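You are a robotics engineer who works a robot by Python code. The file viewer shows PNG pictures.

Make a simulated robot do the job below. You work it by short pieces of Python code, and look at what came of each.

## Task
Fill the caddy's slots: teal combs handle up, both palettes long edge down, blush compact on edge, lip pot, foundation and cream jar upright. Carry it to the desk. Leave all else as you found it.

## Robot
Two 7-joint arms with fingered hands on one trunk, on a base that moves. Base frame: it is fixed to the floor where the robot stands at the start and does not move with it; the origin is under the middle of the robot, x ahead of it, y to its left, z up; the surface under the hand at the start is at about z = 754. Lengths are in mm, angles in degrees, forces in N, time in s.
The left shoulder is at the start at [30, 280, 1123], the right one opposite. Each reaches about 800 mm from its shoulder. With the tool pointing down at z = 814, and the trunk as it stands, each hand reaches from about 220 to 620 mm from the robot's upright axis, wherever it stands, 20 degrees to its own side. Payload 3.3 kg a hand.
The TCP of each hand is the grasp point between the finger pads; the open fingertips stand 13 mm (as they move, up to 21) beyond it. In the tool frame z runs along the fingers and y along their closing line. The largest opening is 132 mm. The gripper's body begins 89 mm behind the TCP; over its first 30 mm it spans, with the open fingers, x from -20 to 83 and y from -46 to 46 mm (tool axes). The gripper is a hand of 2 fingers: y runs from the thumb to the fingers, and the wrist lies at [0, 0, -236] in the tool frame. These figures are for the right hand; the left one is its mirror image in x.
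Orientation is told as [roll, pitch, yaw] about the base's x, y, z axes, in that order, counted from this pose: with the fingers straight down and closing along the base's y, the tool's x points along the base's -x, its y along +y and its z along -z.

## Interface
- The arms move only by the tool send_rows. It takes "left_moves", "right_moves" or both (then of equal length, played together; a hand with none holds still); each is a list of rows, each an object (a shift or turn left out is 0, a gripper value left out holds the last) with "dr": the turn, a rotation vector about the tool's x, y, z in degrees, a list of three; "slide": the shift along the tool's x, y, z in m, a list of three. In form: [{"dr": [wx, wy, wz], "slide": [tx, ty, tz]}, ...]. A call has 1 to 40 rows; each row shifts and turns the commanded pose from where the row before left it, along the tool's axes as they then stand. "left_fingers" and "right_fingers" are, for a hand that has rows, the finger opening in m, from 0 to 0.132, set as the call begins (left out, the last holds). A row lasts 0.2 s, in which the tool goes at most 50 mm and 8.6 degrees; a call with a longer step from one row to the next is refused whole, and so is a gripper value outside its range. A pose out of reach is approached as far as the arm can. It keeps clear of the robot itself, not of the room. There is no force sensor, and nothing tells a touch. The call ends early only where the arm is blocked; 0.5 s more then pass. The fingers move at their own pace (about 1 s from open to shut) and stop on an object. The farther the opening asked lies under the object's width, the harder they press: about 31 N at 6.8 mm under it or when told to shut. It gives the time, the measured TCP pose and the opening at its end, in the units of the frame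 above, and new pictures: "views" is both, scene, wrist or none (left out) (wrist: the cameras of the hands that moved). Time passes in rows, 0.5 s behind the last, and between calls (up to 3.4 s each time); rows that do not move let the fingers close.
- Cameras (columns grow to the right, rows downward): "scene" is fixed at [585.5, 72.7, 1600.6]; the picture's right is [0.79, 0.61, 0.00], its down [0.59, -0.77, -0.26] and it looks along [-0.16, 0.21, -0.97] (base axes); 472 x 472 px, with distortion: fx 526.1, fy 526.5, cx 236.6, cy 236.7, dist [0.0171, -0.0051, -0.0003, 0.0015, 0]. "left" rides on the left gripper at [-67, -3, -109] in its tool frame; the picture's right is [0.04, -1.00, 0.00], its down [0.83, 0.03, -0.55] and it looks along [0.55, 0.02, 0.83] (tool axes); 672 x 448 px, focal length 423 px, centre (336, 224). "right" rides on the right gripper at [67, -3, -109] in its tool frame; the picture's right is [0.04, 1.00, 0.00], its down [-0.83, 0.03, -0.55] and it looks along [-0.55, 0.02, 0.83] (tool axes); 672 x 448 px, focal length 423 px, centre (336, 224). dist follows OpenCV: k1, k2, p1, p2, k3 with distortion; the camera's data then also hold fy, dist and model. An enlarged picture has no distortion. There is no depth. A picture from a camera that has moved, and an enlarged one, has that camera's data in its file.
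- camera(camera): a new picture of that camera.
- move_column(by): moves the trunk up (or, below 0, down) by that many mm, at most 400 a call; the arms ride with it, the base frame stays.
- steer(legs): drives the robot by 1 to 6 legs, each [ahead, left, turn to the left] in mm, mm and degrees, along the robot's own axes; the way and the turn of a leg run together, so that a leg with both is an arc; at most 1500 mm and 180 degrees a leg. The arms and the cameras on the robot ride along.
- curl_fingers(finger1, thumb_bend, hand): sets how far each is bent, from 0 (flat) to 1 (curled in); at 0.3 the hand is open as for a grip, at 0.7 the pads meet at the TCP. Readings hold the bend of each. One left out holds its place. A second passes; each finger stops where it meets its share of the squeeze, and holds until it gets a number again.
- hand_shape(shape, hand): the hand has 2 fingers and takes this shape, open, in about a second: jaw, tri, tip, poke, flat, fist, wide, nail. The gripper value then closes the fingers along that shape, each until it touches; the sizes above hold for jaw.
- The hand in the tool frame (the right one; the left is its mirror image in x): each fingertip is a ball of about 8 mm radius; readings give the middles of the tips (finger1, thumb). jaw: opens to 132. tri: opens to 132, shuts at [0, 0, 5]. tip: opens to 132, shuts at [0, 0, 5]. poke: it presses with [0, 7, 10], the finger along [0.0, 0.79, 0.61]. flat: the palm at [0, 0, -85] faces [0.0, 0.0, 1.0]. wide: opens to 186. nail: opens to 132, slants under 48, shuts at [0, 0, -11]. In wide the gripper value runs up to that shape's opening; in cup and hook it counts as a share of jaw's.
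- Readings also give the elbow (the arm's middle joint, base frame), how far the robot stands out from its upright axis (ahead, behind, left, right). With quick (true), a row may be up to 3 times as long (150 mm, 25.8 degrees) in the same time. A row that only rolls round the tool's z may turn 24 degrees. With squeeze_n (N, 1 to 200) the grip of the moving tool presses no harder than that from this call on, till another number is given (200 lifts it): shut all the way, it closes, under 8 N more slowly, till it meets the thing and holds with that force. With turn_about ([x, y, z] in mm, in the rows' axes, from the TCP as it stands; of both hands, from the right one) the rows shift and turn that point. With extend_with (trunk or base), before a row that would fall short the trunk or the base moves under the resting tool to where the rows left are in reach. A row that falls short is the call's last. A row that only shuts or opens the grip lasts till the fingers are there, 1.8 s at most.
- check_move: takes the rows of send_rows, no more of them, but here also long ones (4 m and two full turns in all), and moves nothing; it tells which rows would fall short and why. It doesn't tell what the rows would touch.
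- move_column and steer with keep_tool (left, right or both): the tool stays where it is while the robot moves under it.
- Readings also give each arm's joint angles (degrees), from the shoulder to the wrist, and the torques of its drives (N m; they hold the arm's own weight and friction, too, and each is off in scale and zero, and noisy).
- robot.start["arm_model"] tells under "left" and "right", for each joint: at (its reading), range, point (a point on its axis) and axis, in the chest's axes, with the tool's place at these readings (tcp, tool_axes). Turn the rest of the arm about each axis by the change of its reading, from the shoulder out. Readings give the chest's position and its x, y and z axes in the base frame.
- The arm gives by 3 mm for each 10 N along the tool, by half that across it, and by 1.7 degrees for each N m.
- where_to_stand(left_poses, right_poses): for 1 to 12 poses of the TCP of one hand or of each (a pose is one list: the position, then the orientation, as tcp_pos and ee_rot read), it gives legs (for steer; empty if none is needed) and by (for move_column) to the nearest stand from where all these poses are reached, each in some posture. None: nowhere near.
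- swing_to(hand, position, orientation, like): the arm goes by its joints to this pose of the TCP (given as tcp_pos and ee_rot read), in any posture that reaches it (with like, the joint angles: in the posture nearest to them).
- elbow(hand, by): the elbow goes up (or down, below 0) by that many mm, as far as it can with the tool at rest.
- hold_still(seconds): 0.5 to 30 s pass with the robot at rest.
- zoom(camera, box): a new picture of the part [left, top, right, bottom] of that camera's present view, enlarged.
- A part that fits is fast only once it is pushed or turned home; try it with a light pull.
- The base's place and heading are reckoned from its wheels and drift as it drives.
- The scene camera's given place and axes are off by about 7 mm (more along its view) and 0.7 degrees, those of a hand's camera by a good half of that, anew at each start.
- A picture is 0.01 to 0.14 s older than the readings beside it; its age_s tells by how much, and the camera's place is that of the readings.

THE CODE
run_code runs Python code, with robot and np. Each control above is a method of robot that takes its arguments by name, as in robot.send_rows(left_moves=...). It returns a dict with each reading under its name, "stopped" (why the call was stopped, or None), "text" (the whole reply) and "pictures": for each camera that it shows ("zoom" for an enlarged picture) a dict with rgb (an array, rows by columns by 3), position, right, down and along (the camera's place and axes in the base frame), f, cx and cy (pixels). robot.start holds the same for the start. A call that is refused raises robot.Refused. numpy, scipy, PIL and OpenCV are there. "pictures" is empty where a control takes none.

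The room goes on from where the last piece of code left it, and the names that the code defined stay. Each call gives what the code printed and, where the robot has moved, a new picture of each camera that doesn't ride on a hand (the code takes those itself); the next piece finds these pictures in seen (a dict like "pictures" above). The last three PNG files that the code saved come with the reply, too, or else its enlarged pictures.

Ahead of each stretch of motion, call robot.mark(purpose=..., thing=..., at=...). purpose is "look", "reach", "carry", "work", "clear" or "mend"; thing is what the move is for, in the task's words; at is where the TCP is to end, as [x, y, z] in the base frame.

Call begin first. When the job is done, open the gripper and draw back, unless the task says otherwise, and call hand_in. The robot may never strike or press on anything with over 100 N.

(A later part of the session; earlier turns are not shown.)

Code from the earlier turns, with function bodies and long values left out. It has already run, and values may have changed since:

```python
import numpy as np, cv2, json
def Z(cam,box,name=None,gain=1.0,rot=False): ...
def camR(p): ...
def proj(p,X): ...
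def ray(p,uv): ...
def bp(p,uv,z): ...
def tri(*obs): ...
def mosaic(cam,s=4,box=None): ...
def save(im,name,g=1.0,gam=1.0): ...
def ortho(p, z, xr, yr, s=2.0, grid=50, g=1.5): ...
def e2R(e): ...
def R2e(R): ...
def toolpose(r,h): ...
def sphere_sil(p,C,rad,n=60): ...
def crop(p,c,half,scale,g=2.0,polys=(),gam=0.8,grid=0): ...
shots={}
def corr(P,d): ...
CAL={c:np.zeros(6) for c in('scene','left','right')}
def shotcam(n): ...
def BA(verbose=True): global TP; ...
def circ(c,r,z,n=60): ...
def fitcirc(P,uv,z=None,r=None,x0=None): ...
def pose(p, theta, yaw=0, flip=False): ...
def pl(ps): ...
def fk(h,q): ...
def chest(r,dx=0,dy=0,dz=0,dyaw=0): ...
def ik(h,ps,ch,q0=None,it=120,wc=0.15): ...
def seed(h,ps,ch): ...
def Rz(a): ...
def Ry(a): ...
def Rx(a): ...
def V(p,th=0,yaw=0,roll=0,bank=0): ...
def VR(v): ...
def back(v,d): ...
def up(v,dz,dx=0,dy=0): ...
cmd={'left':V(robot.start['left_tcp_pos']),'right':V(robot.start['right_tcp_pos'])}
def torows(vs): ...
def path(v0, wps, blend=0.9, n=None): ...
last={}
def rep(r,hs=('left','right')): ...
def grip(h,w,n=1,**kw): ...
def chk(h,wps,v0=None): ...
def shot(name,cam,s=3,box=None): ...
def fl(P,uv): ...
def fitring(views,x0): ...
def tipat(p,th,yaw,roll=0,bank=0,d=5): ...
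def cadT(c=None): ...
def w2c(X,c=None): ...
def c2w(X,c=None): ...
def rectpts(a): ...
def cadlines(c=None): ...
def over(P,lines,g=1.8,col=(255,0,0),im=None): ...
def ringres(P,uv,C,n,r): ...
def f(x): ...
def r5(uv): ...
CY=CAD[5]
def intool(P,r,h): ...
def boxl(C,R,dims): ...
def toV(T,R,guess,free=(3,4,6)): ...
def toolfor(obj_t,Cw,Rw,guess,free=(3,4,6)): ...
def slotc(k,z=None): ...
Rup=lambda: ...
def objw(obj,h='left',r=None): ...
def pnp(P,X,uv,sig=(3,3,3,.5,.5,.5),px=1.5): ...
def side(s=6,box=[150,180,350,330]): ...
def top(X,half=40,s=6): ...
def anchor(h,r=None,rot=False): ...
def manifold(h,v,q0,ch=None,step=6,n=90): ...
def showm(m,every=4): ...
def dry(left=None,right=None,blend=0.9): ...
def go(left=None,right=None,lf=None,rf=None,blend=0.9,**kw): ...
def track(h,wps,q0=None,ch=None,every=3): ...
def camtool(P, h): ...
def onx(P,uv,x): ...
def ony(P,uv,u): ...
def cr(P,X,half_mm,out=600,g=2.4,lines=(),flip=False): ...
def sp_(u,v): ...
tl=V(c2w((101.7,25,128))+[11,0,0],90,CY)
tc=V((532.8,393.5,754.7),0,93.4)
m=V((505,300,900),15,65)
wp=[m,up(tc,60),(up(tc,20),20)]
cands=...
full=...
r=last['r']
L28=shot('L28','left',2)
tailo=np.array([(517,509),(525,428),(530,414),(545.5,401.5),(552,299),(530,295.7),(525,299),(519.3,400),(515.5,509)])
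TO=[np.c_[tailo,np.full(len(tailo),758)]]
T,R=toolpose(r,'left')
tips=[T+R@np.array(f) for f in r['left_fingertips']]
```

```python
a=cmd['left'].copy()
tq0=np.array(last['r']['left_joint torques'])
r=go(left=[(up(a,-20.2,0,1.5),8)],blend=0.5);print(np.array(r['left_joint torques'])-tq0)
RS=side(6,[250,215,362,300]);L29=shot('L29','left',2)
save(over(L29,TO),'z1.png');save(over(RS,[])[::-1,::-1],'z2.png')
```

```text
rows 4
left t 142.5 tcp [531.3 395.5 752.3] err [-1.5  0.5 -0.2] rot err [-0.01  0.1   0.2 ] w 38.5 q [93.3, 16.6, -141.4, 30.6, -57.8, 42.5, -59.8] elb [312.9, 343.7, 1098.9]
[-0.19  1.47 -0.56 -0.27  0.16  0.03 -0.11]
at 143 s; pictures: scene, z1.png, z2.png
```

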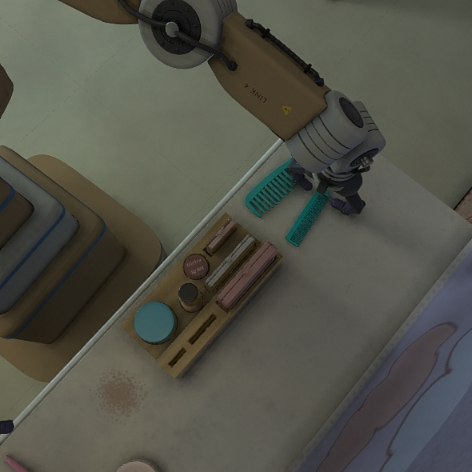

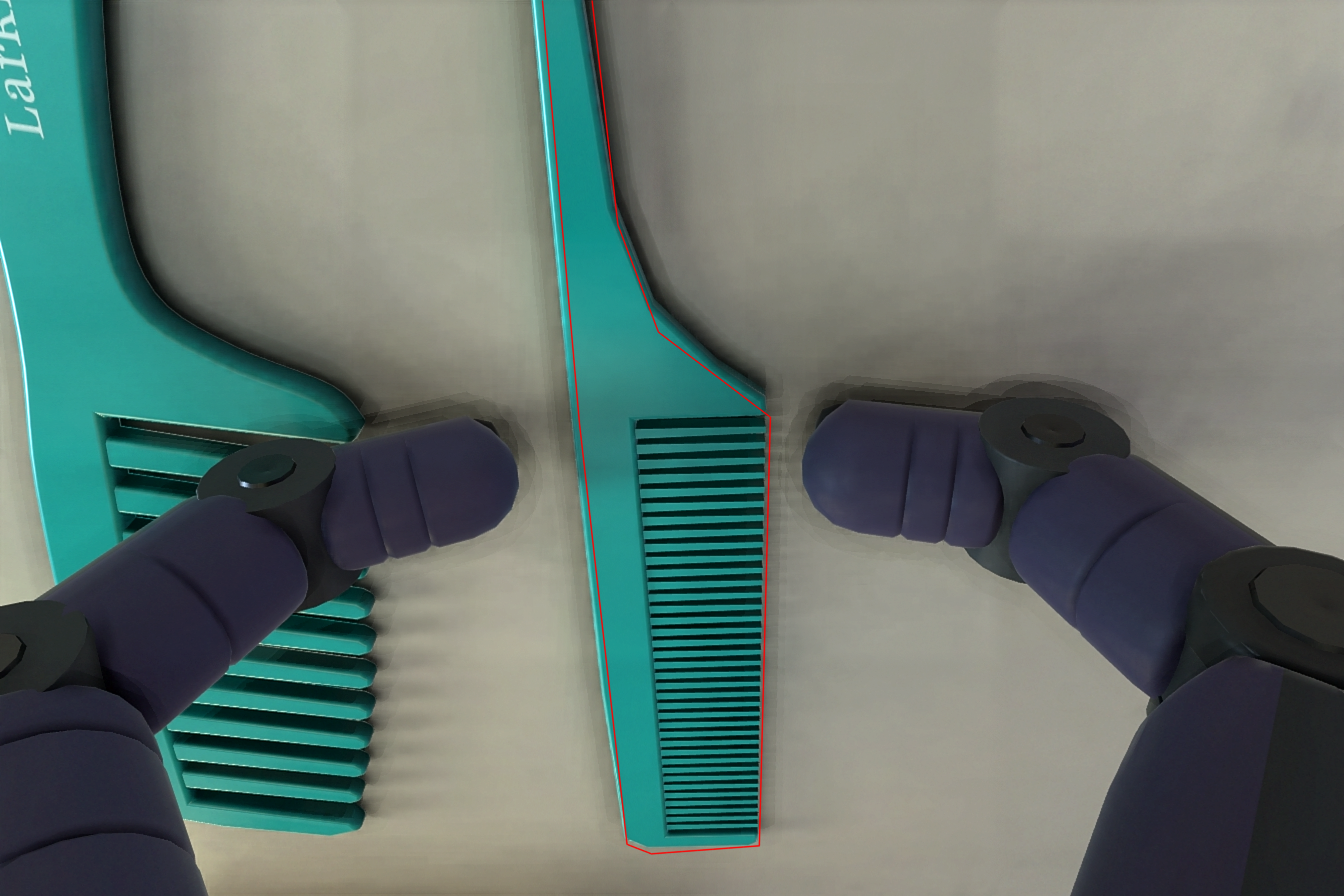

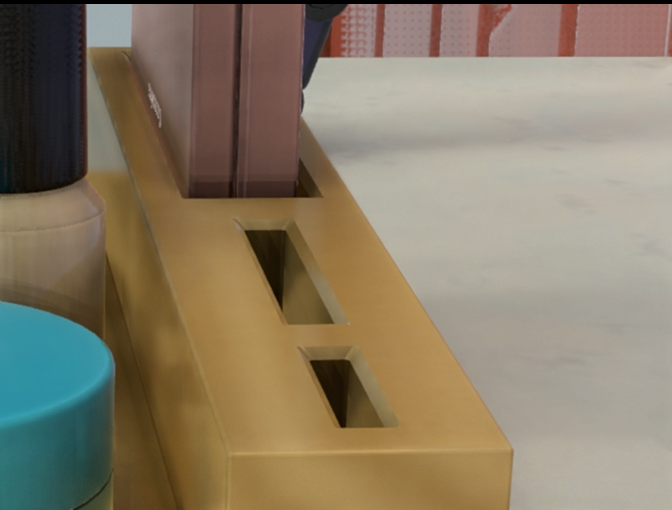

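```python
a=cmd['left'].copy()
r=go(left=[(up(a,-2.0,0.5),3)],blend=0.2);print(np.array(r['left_joint torques'])-tq0,r['left_fingertips'])
```

```text
rows 2
left t 143.3 tcp [532.2 395.9 752. ] err [-1.1  0.9  1.5] rot err [-0.01  0.1   0.3 ] w 38.5 q [92.9, 16.3, -141.9, 30.1, -57.4, 42.9, -59.6] elb [314.9, 349.4, 1101.2]
[-1.07  1.19 -0.43 -0.29  0.09 -0.01 -0.12] [[-0.1, 27.9, -11.6], [0.6, -28.4, -11.3]]
at 143 s; pictures: scene
```

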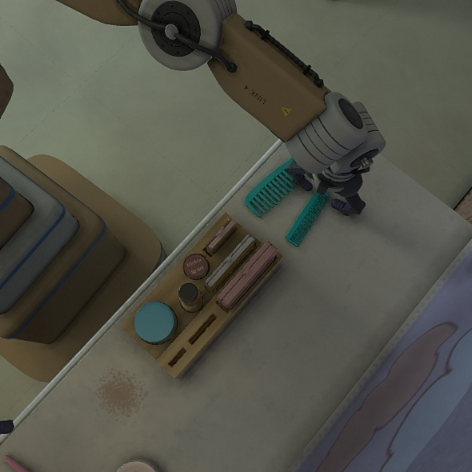

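```python
for rr in(shots['L28']['r'],shots['L29']['r'],last['r']):
    ch=chest(last['r']);T,R,_,_=fk('left',rr['left_joint angles']);print((ch[1]@T+ch[0]).round(1),rr['left_tcp_pos'],rr['left_joint torques'])
L30=shot('L30','left',6,[230,170,454,300])
save(L30['rgb'],'z1.png',2)
```

```text
[528.6 391.1 777.4] [531.9, 394.1, 774.5] [15.86, -1.0, 2.84, -2.71, -0.14, 0.1, 0.0]
[528.2 394.2 757.2] [531.3, 395.5, 752.3] [15.67, 0.47, 2.28, -2.98, 0.02, 0.13, -0.11]
[528.1 394.3 754.9] [532.2, 395.9, 752.0] [14.79, 0.19, 2.41, -3.0, -0.05, 0.09, -0.12]
at 143 s; pictures: z1.png
```

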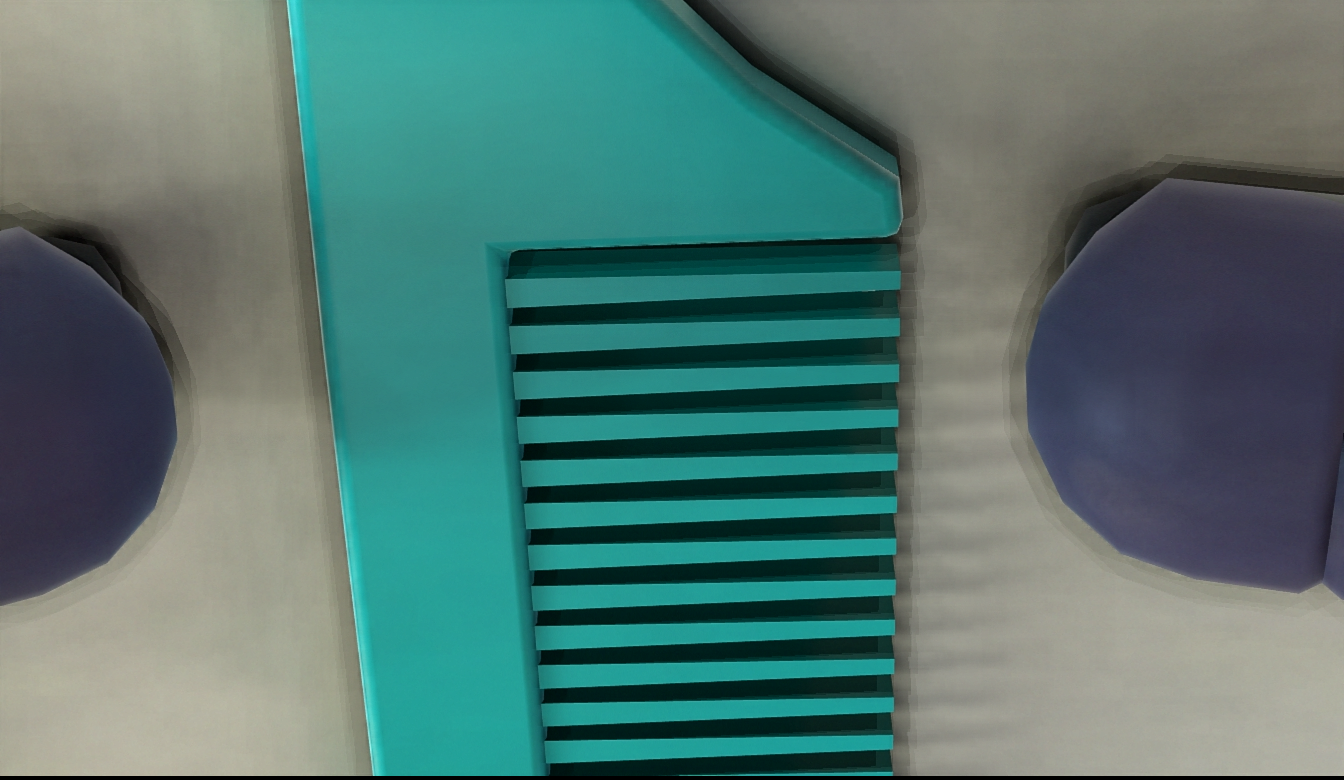

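```python
r=grip('left',0,n=6,squeeze_n=5)
L30=shot('L30','left',2)
save(L30['rgb'],'z1.png',1.8)
```

```text
left t 145.5 tcp [533.2 396.1 753.4] err [-0.1  1.1  2.9] rot err [0.  0.  0.3] w 20.1 q [92.8, 15.9, -142.6, 29.4, -57.0, 43.7, -59.3] elb [315.1, 343.6, 1098.8]
[[-0.3, 17.4, -10.9], [-0.3, -21.2, -11.0]] [0.7, 0.52]
at 146 s; pictures: scene, z1.png
```

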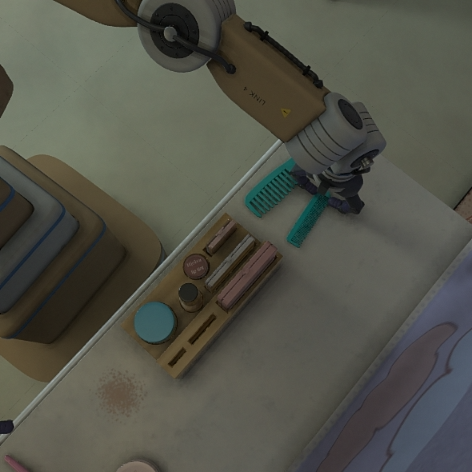

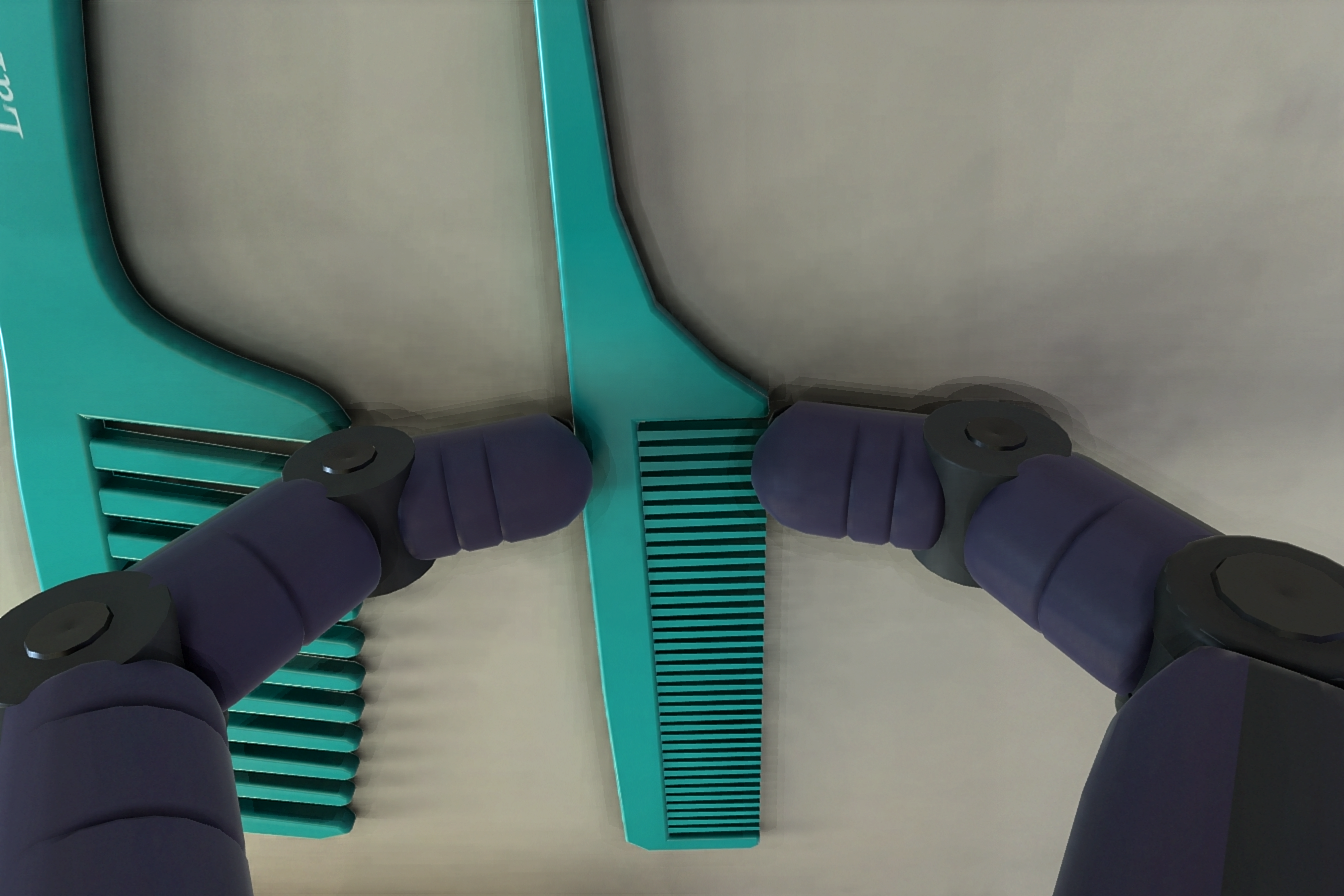

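```python
a=cmd['left'].copy()
robot.mark(purpose='carry',thing='tail comb',at=tl[:3].tolist())
r=go(left=[(up(a,40),8)],blend=0.4);print(r['left_fingertips'])
L31=shot('L31','left',2)
save(L31['rgb'],'z1.png',1.8)
```

```text
rows 6
left t 147.2 tcp [531.9 396.1 793.2] err [-1.4  1.1  2.7] rot err [-0.01  0.1   0.3 ] w 19.3 q [99.3, 18.1, -140.1, 35.2, -62.6, 41.7, -61.5] elb [312.0, 353.6, 1134.6]
[[-0.3, 17.4, -10.9], [-0.3, -21.2, -11.0]]
at 147 s; pictures: scene, z1.png
```

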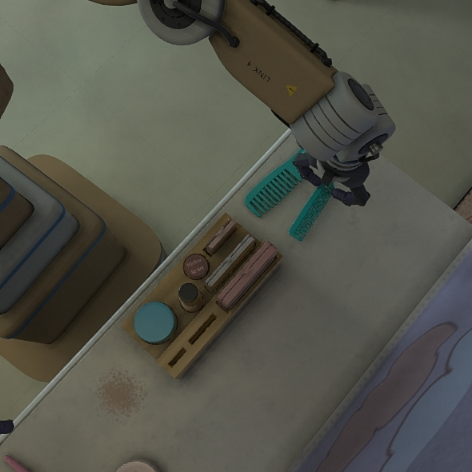

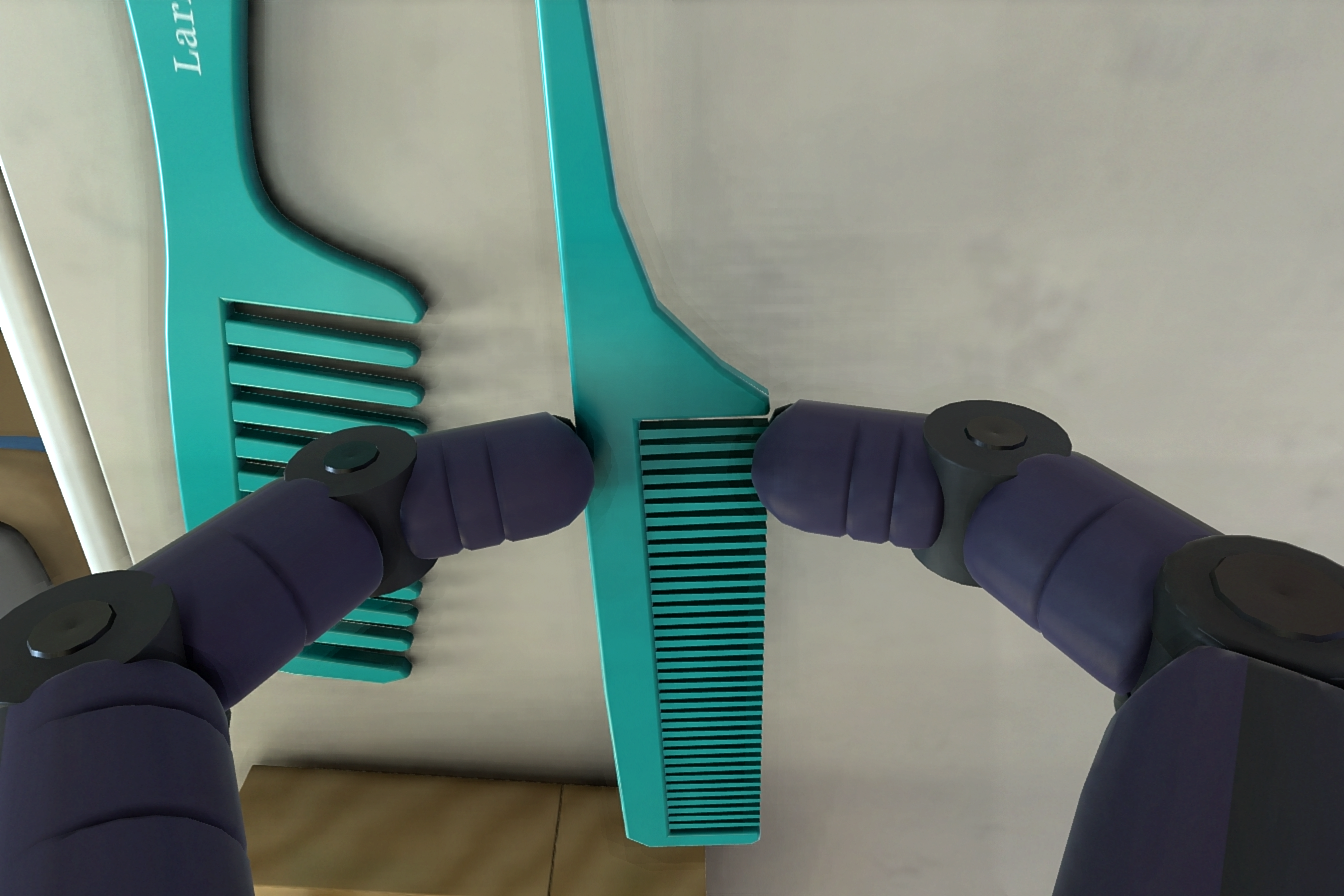

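```python
Lt=camtool(L31,'left')
def onz(P,uv,z):
    d=ray(P,uv);return P['position']+d*((z-P['position'][2])/d[:,2])[:,None]
for z in(-3,-5,-7):
    q=onz(Lt,[(572,380),(769,400),(626,835),(760,835),(700,847),(640,420)],z);print(z,q.round(1).tolist())
q=onz(Lt,[(572,380),(769,400),(626,835),(760,835),(700,847)],-5.5)
ax=(q[2]+q[3]-q[0]-q[1]);ax/=np.linalg.norm(ax);end=(q[2]+q[3])/2;end+=ax*((q[4]-end)@ax);end[2]+=1.6
Rt=np.array([ax,np.cross([0,0,-1],ax),[0,0,-1]]).T;obj=(end,Rt);print(obj)
tl=toolfor(obj,slotc('tail')+[0,0,12],Rup(),V((0,0,0),90,CY,0),(3,4,5));print(tl.round(1))
OB={'big':(91,112,124,236,108.5),'found':(41,75,85,118,111),'small':(58,72,133,235,68),'high':(82,119.5,0,244,60.3),'cream':(10,70,10,70,63)}
def clear(P):
    Q=w2c(P);out={}
    for k,b in OB.items():
        d=np.c_[np.maximum(0,np.maximum(b[0]-Q[:,0],Q[:,0]-b[1])),np.maximum(0,np.maximum(b[2]-Q[:,1],Q[:,1]-b[3])),np.maximum(0,Q[:,2]-b[4])];out[k]=np.linalg.norm(d,axis=1).min()
    k=min(out,key=out.get);return k,round(out[k])
def combpts(v,obj,w,L=213):
    g=np.array([[-x,y,0] for x in np.linspace(0,100,11) for y in(-w/2,w/2)]+[[-L,0,0]]);return v[:3]+(obj[0]+g@obj[1].T)@VR(v).T
a=cmd['left'].copy()
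wp=[up(a,30),V((545,335,910),25,10),V((555,235,985),70,-8),up(tl,42,15,35),(up(tl,16),22),(tl,10)]
print([clear(combpts(v,obj,27)) for v in path(a,wp)])
print(dry(left=wp+[up(tl,-45)]))
```

```text
-3 [[-10.8, 11.7, -3.0], [-6.6, -14.8, -3.0], [94.2, 12.1, -3.0], [95.4, -15.1, -3.0], [99.1, -2.8, -3.0], [-4.1, 3.0, -3.0]]
-5 [[-11.9, 11.4, -5.0], [-7.7, -14.6, -5.0], [91.0, 11.8, -5.0], [92.2, -14.8, -5.0], [95.8, -2.8, -5.0], [-5.3, 2.9, -5.0]]
-7 [[-13.0, 11.1, -7.0], [-8.9, -14.4, -7.0], [87.9, 11.4, -7.0], [89.0, -14.6, -7.0], [92.5, -2.9, -7.0], [-6.6, 2.7, -7.0]]
(array([95.00432558, -1.55721481, -3.9       ]), array([[ 9.99999942e-01,  3.41800153e-04,  0.00000000e+00],
       [ 3.41800153e-04, -9.99999942e-01,  0.00000000e+00],
       [ 0.00000000e+00,  0.00000000e+00, -1.00000000e+00]]))
[513.6  42.3 922.   90.   -4.5  -0.    0. ]
[('high', 40), ('high', 40), ('high', 39), ('high', 37), ('high', 34), ('big', 31), ('big', 31), ('big', 36), ('small', 41), ('small', 46), ('small', 53), ('big', 59), ('big', 63), ('big', 64), ('big', 58), ('big', 49), ('big', 41), ('big', 33), ('big', 28), ('big', 30), ('big', 28), ('big', 21), ('big', 14), ('big', 35), ('found', 41), ('high', 34), ('high', 23), ('high', 15), ('high', 12)]
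True
at 147 s; pictures: scene
```

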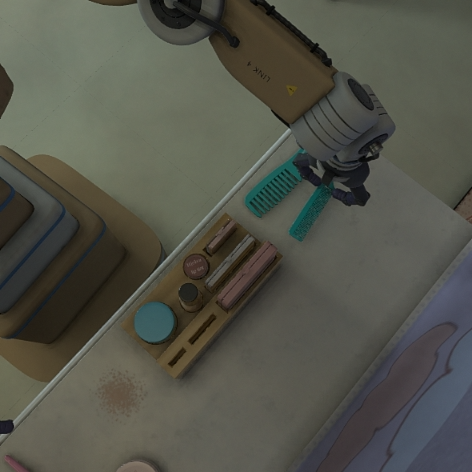

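```python
wp=[up(a,30),V((545,335,910),25,10),V((555,235,990),70,-8),up(tl,58,15,35),(up(tl,18),22),(tl,10)]
print(min(clear(combpts(v,obj,27))[1] for v in path(a,wp)[:-3]),dry(left=wp+[up(tl,-45)]))
r=go(left=wp)
C,Rw=objw(obj);B=boxl(C-Rw[:,0]*50,Rw,(100,26.8,3.2));print(w2c(C)-w2c(slotc('tail')))
RS=side(6,[250,170,362,390]);SS=top([510,42,870],36);L32=shot('L32','left',2)
save(np.hstack([over(RS,cadlines()+B)[::-1,::-1][-1000:],cv2.resize(over(SS,cadlines()+B),(1000,1000),interpolation=cv2.INTER_CUBIC)]),'z2.png')
save(over(L32,cadlines()+B)[300:,350:1100],'z1.png')
```

```text
27 True
rows 29
left t 154.1 tcp [514.2  42.1 923.4] err [ 0.6 -0.2  1.4] rot err [-0.07  0.28 -0.  ] w 0.0 q [89.6, 1.5, -122.7, 105.4, -26.6, -103.5, -121.4] elb [322.1, 264.4, 1089.8]
[ 0.13175974 -0.31150429 13.43093858]
at 154 s; pictures: scene, z2.png, z1.png
```

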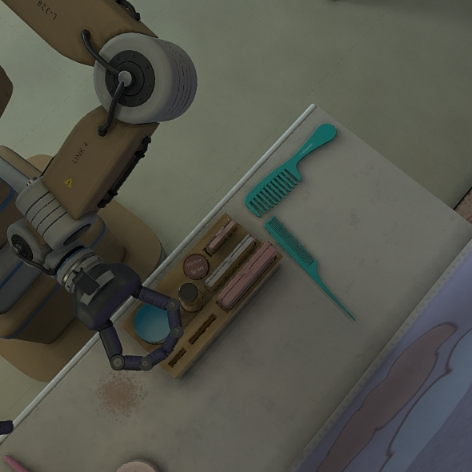

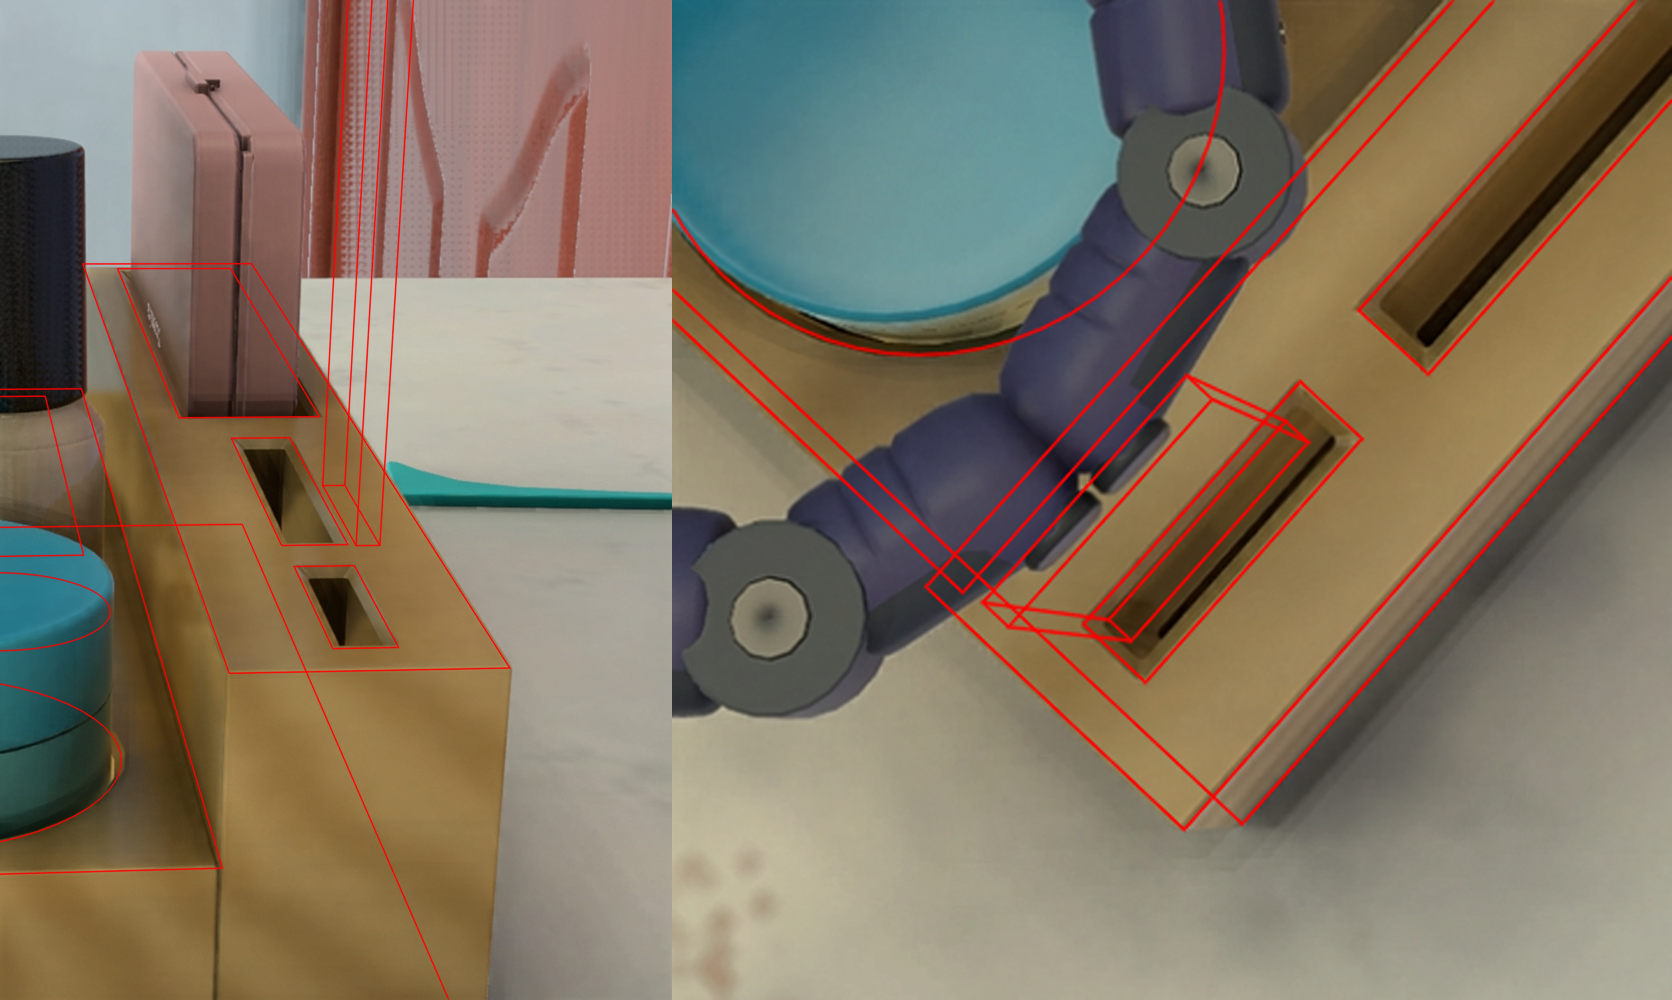

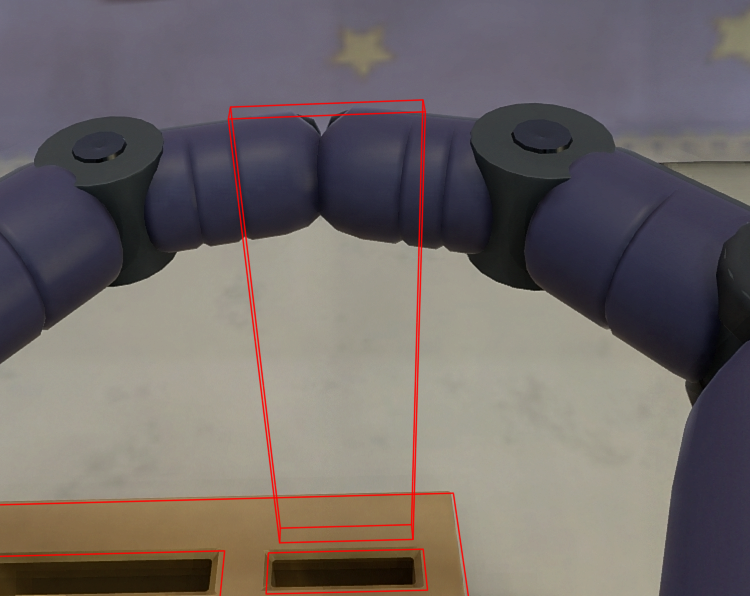

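```python
SS=corr(mosaic('scene',6,[215,115,375,335]),CAL['scene']);Scomb=SS
save(ortho(SS,758.5,(410,760),(200,530),4,10,1.7),'z1.png')
RS=side(6,[170,215,330,330]);save(over(RS,[])[::-1,::-1],'z2.png')
```

```text
at 154 s; pictures: z1.png, z2.png
```

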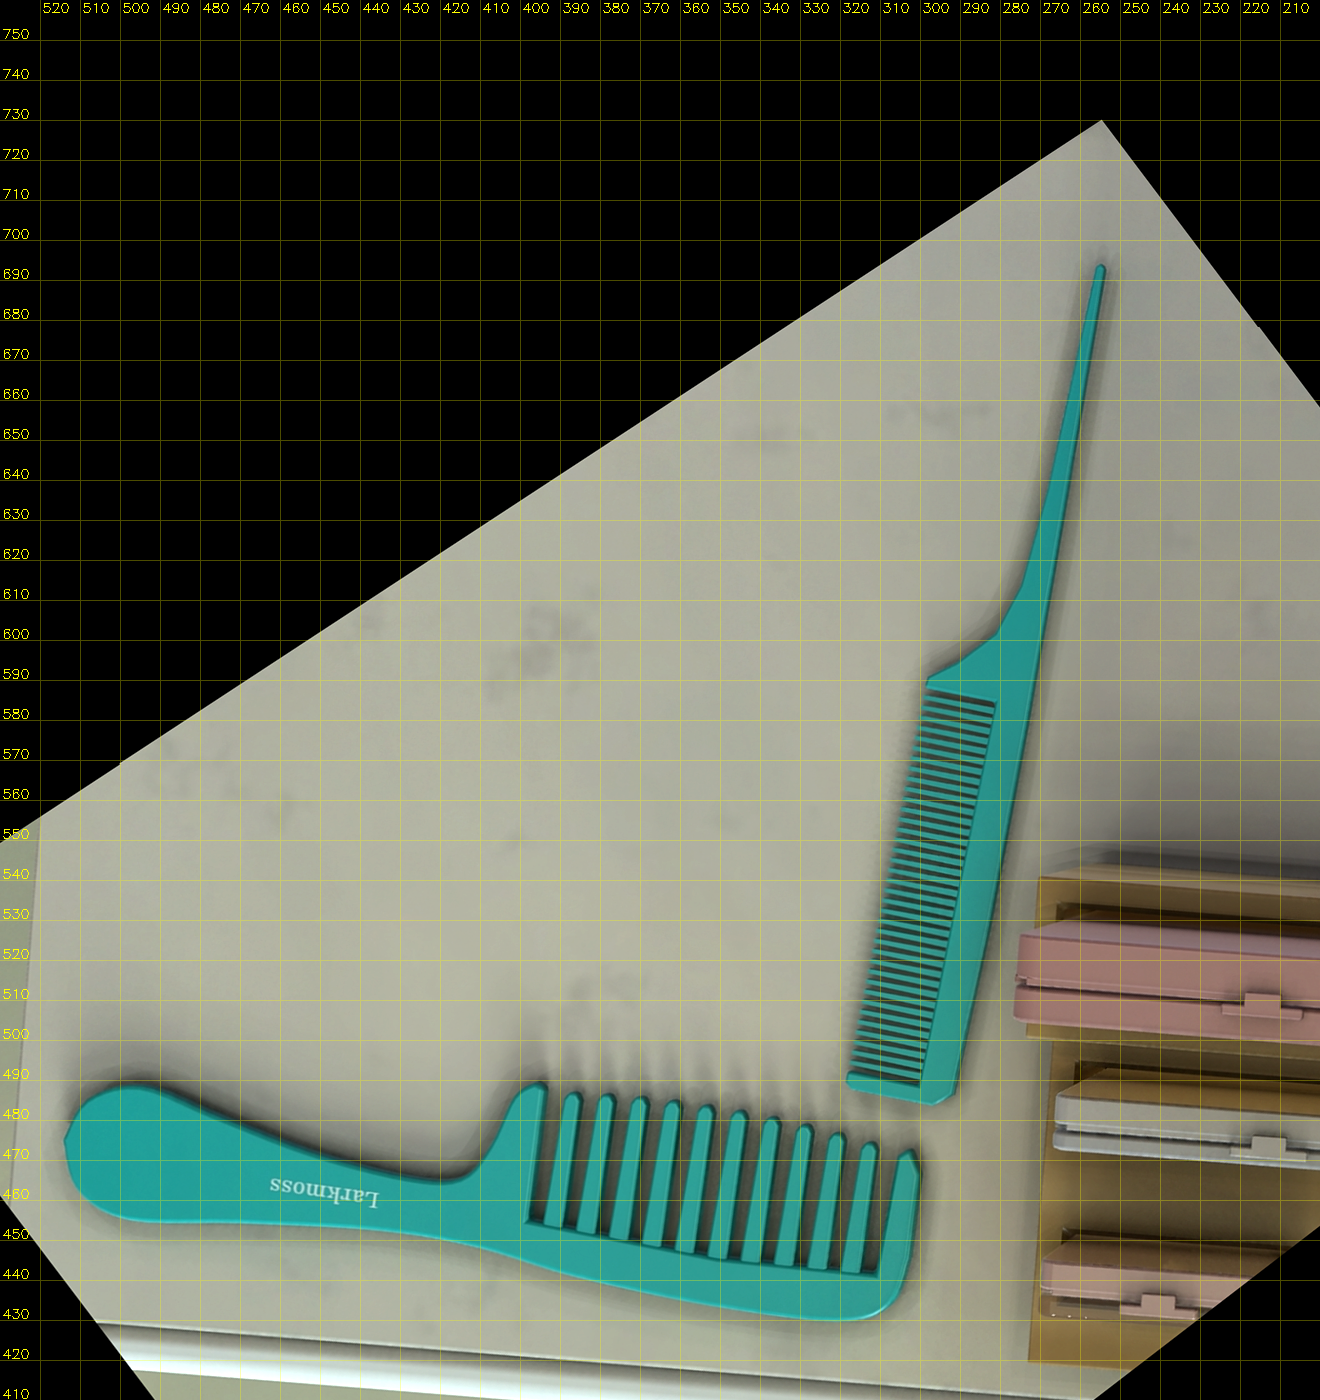

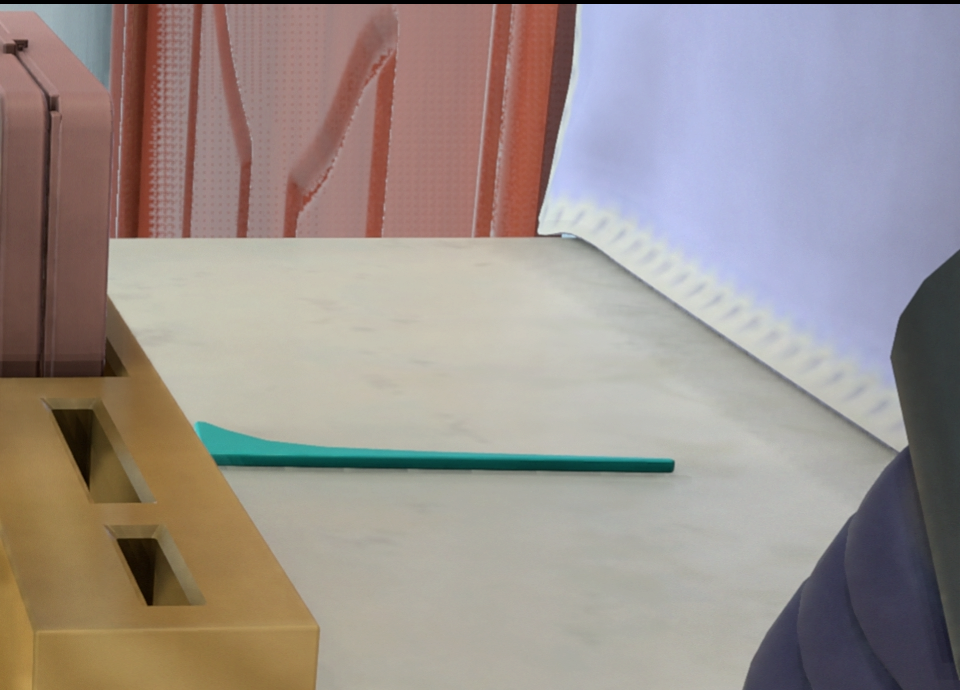

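```python
SS=top([505,42,923],24)
St=intool(SS,last['r'],'left')
# profile in the tool's y-z plane at x=-3
ys=np.arange(-36,36,1/16);zs=np.arange(-34,8,1/16);Yy,Zz=np.meshgrid(ys,zs)
uv=proj(St,np.c_[np.full(Yy.size,-2),Yy.ravel(),Zz.ravel()]).astype(np.float32).reshape(Yy.shape+(2,))
im=cv2.remap(SS['rgb'],uv[...,0],uv[...,1],cv2.INTER_CUBIC);im=np.ascontiguousarray(np.clip(im*2.6,0,255).astype(np.uint8))
for y in range(-35,36,5): cv2.line(im,(int((y+36)*16),0),(int((y+36)*16),im.shape[0]),(255,255,0),1);cv2.putText(im,str(y),(int((y+36)*16)+2,12),0,.4,(255,0,0))
for z in range(-30,8,5): cv2.line(im,(0,int((z+34)*16)),(im.shape[1],int((z+34)*16)),(255,255,0),1);cv2.putText(im,str(z),(2,int((z+34)*16)-2),0,.4,(255,0,0))
save(im,'z1.png');print(last['r']['left_fingertips'],last['r']['left_bend'])
save(np.hstack([crop(L30,(590,440),80,5,2.5),crop(L30,(770,430),80,5,2.5)]),'z2.png')
```

```text
[[0.8, 3.1, -11.2], [-0.3, -8.0, -12.2]] [0.76, 0.87]
at 154 s; pictures: z1.png, z2.png
```

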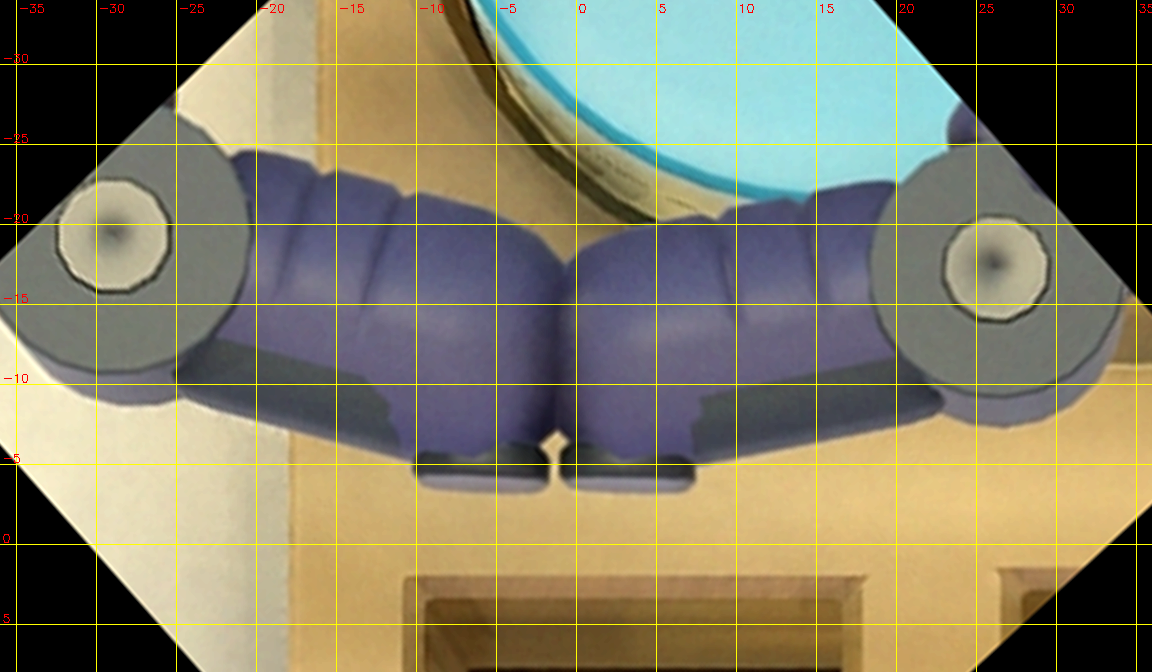

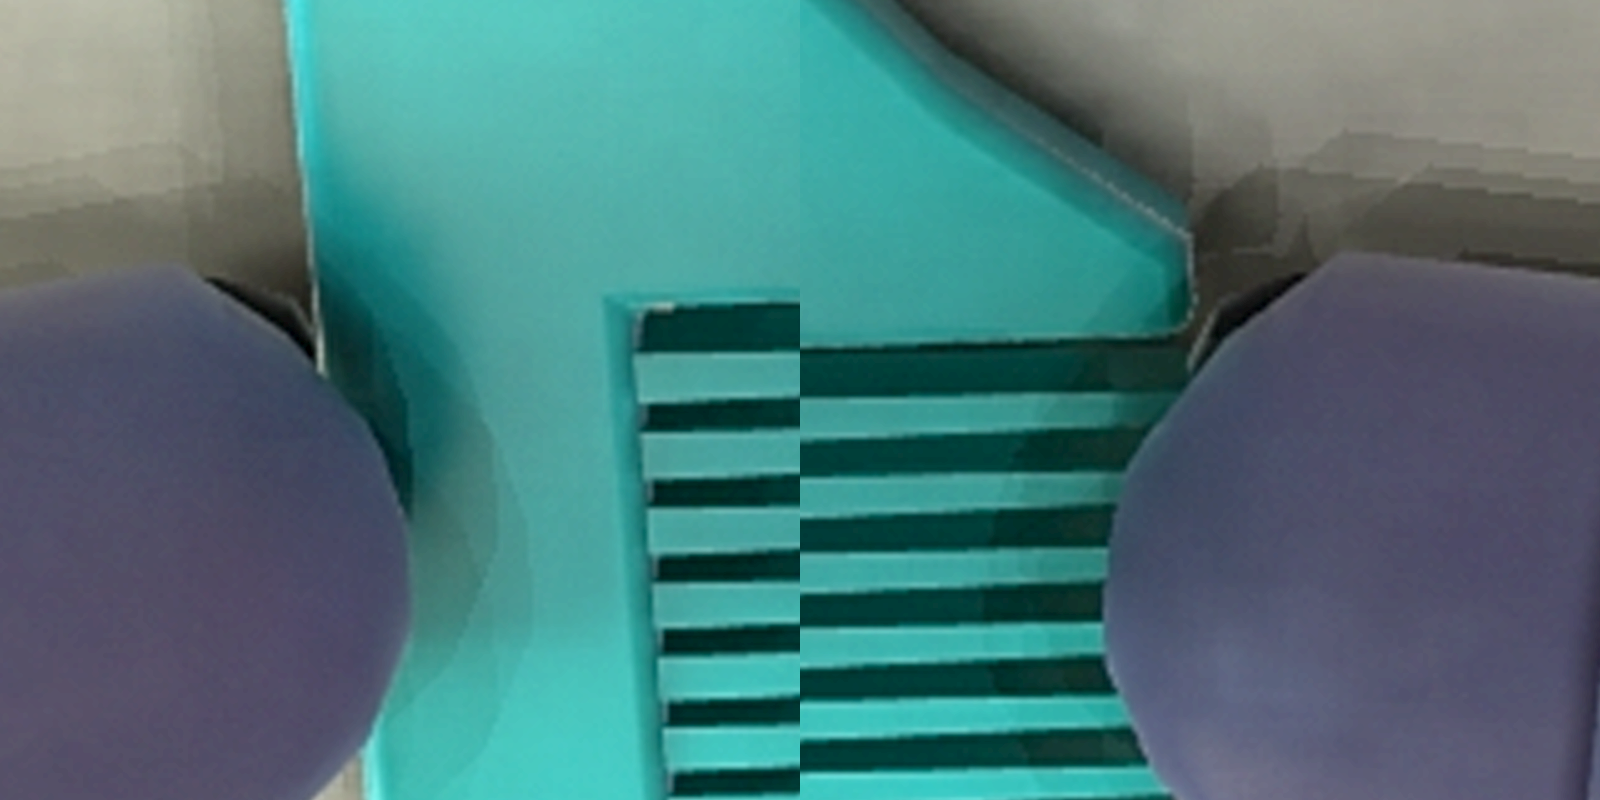

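```python
p0=np.array([486.8,304.6]);hd=-11.2;fw=np.array([np.cos(np.radians(hd)),np.sin(np.radians(hd))])
g=p0+92*fw;print(g)
tc=V((*g,752.5),0,hd)
back_wp=[up(cmd['left'],45,35,70),V((580,250,960),50,-10),up(tc,70),(up(tc,18),20)]
fw_wp=[tc,up(tc,30),V((605,270,850),35,-10),V((600,170,935),75,-8),up(tl,30,35,10),tl,up(tl,-45)]
for dz in(-70,-110):
    print(dz);ch=chest(last['r'],0,0,dz)
    q0,e,_=ik('left',(cmd['left'][:3],VR(cmd['left'])),ch,last['r']['left_joint angles']);print(q0.round(0),e)
    q=track('left',back_wp+fw_wp,q0,ch,every=4)
    print(ik('right',(cmd['right'][:3],VR(cmd['right'])),ch,last['r']['right_joint angles'])[:2])
```

```text
[577.04787429 286.73043969]
-70
[  87.    9. -103.  112.  -41. -103. -127.] 3.0842972755427807e-13
0 [514.  42. 922.  90.  -4.  -0.   0.] [  87.    9. -103.  112.  -41. -103. -127.] 0.0 [ 320.  296. 1018.]
4 [554. 135. 966.  83.  -5.  -0.   0.] [  93.   31.  -93.  121.  -45.  -83. -133.] 0.0 [ 295.  403. 1054.]
8 [577. 237. 959.  53.  -9.  -0.   0.] [  89.   40.  -57.  104.  -84.  -36. -138.] 0.0 [ 270.  446. 1056.]
12 [578. 270. 885.  23. -11.   0.   0.] [ 106.   28.  -86.   63.  -84.   -4. -155.] 0.0 [ 294.  387. 1118.]
15 [577. 285. 823.   2. -11.   0.   0.] [ 112.    5. -147.   41.  -55.   54. -145.] 33.3 [ 313.  289. 1128.]
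16 [577. 287. 803.   0. -11.   0.   0.] [ 110.    5. -147.   41.  -54.   53. -144.] 42.5 [ 316.  290. 1117.]
17 [577. 287. 783.   0. -11.   0.   0.] [ 108.    6. -147.   41.  -52.   51. -143.] 38.1 [ 318.  291. 1107.]
18 [577. 287. 770.   0. -11.   0.   0.] [ 106.    6. -147.   41.  -51.   50. -143.] 34.1 [ 319.  293. 1100.]
19 [579. 285. 781.   3. -11.   0.   0.] [ 108.    6. -147.   41.  -51.   48. -143.] 20.0 [ 318.  294. 1105.]
20 [584. 282. 800.   9. -11.   0.   0.] [ 110.    8. -144.   44.  -52.   43. -144.] 0.0 [ 314.  303. 1120.]
24 [604. 258. 859.  39. -10.   0.   0.] [ 119.   33. -124.   90.  -43.   -7. -132.] 0.0 [ 268.  418. 1152.]
28 [600. 182. 924.  70.  -8.  -0.   0.] [ 115.   33. -122.  111.  -29.  -52. -128.] 0.0 [ 274.  414. 1140.]
32 [541.  56. 942.  89.  -5.  -0.   0.] [  90.   12.  -99.  110.  -48.  -96. -123.] 0.0 [ 320.  310. 1035.]
(array([ 114.57361101,   46.0635218 , -102.01564354,  102.17567107,
        -55.04153621,   25.90311177,  -10.58621789]), np.float64(1.716661372038898e-13))
-110
[  85.   12.  -92.  115.  -42. -103. -137.] 1.8309877441585597e-13
0 [514.  42. 922.  90.  -4.  -0.   0.] [  85.   12.  -92.  115.  -42. -103. -137.] 0.0 [318. 309. 973.]
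4 [554. 135. 966.  83.  -5.  -0.   0.] [  74.   31.  -63.  123.  -43.  -83. -161.] 0.0 [284. 406. 943.]
5 [560. 161. 965.  76.  -6.  -0.   0.] [  52.    7.  -13.  119.  -84.  -84. -172.] 6.0 [268. 309. 847.]
8 [577. 237. 959.  53.  -9.  -0.   0.] [ 101.   40.  -66.  102.  -82.  -29. -135.] 0.0 [ 265.  446. 1061.]
12 [578. 270. 885.  23. -11.   0.   0.] [ 114.   25.  -93.   59.  -84.    4. -155.] 0.0 [ 288.  376. 1112.]
14 [577. 281. 843.   8. -11.   0.   0.] [ 117.    4. -147.   36.  -64.   55. -154.] 4.5 [ 306.  281. 1111.]
15 [577. 285. 823.   2. -11.   0.   0.] [ 114.    3. -147.   36.  -64.   58. -153.] 35.7 [ 310.  278. 1099.]
16 [577. 287. 803.   0. -11.   0.   0.] [ 112.    3. -147.   36.  -62.   58. -152.] 43.6 [ 313.  278. 1088.]
17 [577. 287. 783.   0. -11.   0.   0.] [ 110.    3. -147.   36.  -60.   57. -150.] 41.8 [ 316.  280. 1078.]
18 [577. 287. 770.   0. -11.   0.   0.] [ 109.    4. -147.   36.  -58.   56. -149.] 40.3 [ 317.  281. 1071.]
19 [579. 285. 781.   3. -11.   0.   0.] [ 110.    4. -147.   36.  -58.   55. -149.] 27.1 [ 316.  282. 1077.]
20 [584. 282. 800.   9. -11.   0.   0.] [ 113.    6. -143.   38.  -60.   48. -151.] 0.0 [ 312.  292. 1091.]
24 [604. 258. 859.  39. -10.   0.   0.] [ 119.   35. -115.   88.  -52.   -5. -135.] 0.0 [ 263.  422. 1117.]
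28 [600. 182. 924.  70.  -8.  -0.   0.] [ 117.   34. -114.  112.  -40.  -48. -125.] 0.0 [ 267.  421. 1108.]
32 [541.  56. 942.  89.  -5.  -0.   0.] [  77.    9.  -70.  109.  -83. -100. -118.] 0.0 [313. 295. 941.]
(array([ 121.03040372,   44.7630085 , -102.99720211,  100.26927806,
        -56.78043079,   31.21633408,   -8.71693474]), np.float64(9.326489237038938e-14))
at 154 s; pictures: none, as the robot has not moved
```

```python
def best(h,v,ch):
    out=[]
    for q0 in([96,16,-140,30,-55,45,-150],[60,0,0,30,0,-100,-170],[60,0,-30,30,-40,-80,-170],[60,0,30,30,40,-80,170],[90,10,140,30,55,45,150]):
        q,e,P=ik(h,(v[:3],VR(v)),ch,q0,70,0.05);out.append((round(e,1),q.round(0).tolist()))
    return sorted(out,key=lambda o:o[0])[:2]
for dx,dz in[(0,0),(0,60),(0,130),(40,0),(60,0)]:
    for th in(0,5,10):
        v=tc.copy();v[3]=th
        print(dx,dz,th,best('left',v,chest(last['r'],dx,0,dz)))
print(robot.where_to_stand(left_poses=[pl((v[:3],VR(v))) for v in(tc,tl)])['text'])
```

```text
0 0 0 [(np.float64(0.8), [73.0, 1.0, 0.0, 12.0, 0.0, -82.0, 78.0]), (np.float64(32.0), [90.0, 1.0, -147.0, 21.0, -50.0, 50.0, -148.0])]
0 0 5 [(np.float64(0.0), [65.0, 6.0, 1.0, 28.0, -38.0, -84.0, 111.0]), (np.float64(7.0), [92.0, 3.0, -147.0, 27.0, -46.0, 45.0, -145.0])]
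0 0 10 [(np.float64(0.0), [93.0, 11.0, -130.0, 37.0, -53.0, 27.0, -152.0]), (np.float64(0.0), [91.0, 10.0, -123.0, 31.0, -59.0, 24.0, -160.0])]
0 60 0 [(np.float64(18.5), [71.0, 1.0, 1.0, 5.0, 0.0, -72.0, 78.0]), (np.float64(52.3), [82.0, 0.0, -147.0, 16.0, -44.0, 50.0, -145.0])]
0 60 5 [(np.float64(0.0), [65.0, 1.0, 1.0, 15.0, -2.0, -73.0, 79.0]), (np.float64(23.1), [80.0, 0.0, -147.0, 14.0, -43.0, 47.0, -146.0])]
0 60 10 [(np.float64(0.0), [83.0, 5.0, -142.0, 24.0, -41.0, 35.0, -146.0]), (np.float64(0.0), [83.0, 5.0, -141.0, 23.0, -41.0, 35.0, -147.0])]
0 130 0 [(np.float64(46.1), [66.0, 1.0, 1.0, 2.0, 0.0, -63.0, 78.0]), (np.float64(64.1), [79.0, 6.0, -147.0, 30.0, -30.0, 34.0, -135.0])]
0 130 5 [(np.float64(28.2), [64.0, 1.0, 2.0, 5.0, 0.0, -60.0, 77.0]), (np.float64(49.5), [72.0, 1.0, -147.0, 11.0, -33.0, 43.0, -140.0])]
0 130 10 [(np.float64(12.5), [56.0, 1.0, 4.0, 19.0, -0.0, -62.0, 75.0]), (np.float64(26.0), [70.0, 0.0, -147.0, 8.0, -30.0, 40.0, -141.0])]
40 0 0 [(np.float64(0.0), [94.0, 6.0, -140.0, 34.0, -57.0, 40.0, -151.0]), (np.float64(0.0), [93.0, 5.0, -138.0, 31.0, -60.0, 40.0, -154.0])]
40 0 5 [(np.float64(0.0), [95.0, 16.0, -126.0, 49.0, -59.0, 22.0, -151.0]), (np.float64(0.0), [90.0, 16.0, -108.0, 41.0, -70.0, 11.0, -164.0])]
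40 0 10 [(np.float64(0.0), [96.0, 23.0, -119.0, 61.0, -57.0, 10.0, -148.0]), (np.float64(0.0), [83.0, 25.0, -87.0, 53.0, -74.0, -9.0, -165.0])]
60 0 0 [(np.float64(0.0), [96.0, 13.0, -129.0, 48.0, -62.0, 27.0, -151.0]), (np.float64(0.0), [91.0, 13.0, -115.0, 39.0, -72.0, 18.0, -162.0])]
60 0 5 [(np.float64(0.0), [96.0, 21.0, -121.0, 60.0, -60.0, 15.0, -148.0]), (np.float64(0.0), [87.0, 23.0, -96.0, 52.0, -75.0, -1.0, -161.0])]
60 0 10 [(np.float64(0.0), [96.0, 27.0, -117.0, 70.0, -58.0, 6.0, -145.0]), (np.float64(0.0), [83.0, 29.0, -87.0, 64.0, -75.0, -11.0, -159.0])]
legs: [[0.0, 75.0, 0.0], [0.0, 0.0, -30.0]]
by: 0.0
at 154 s; pictures: scene
```

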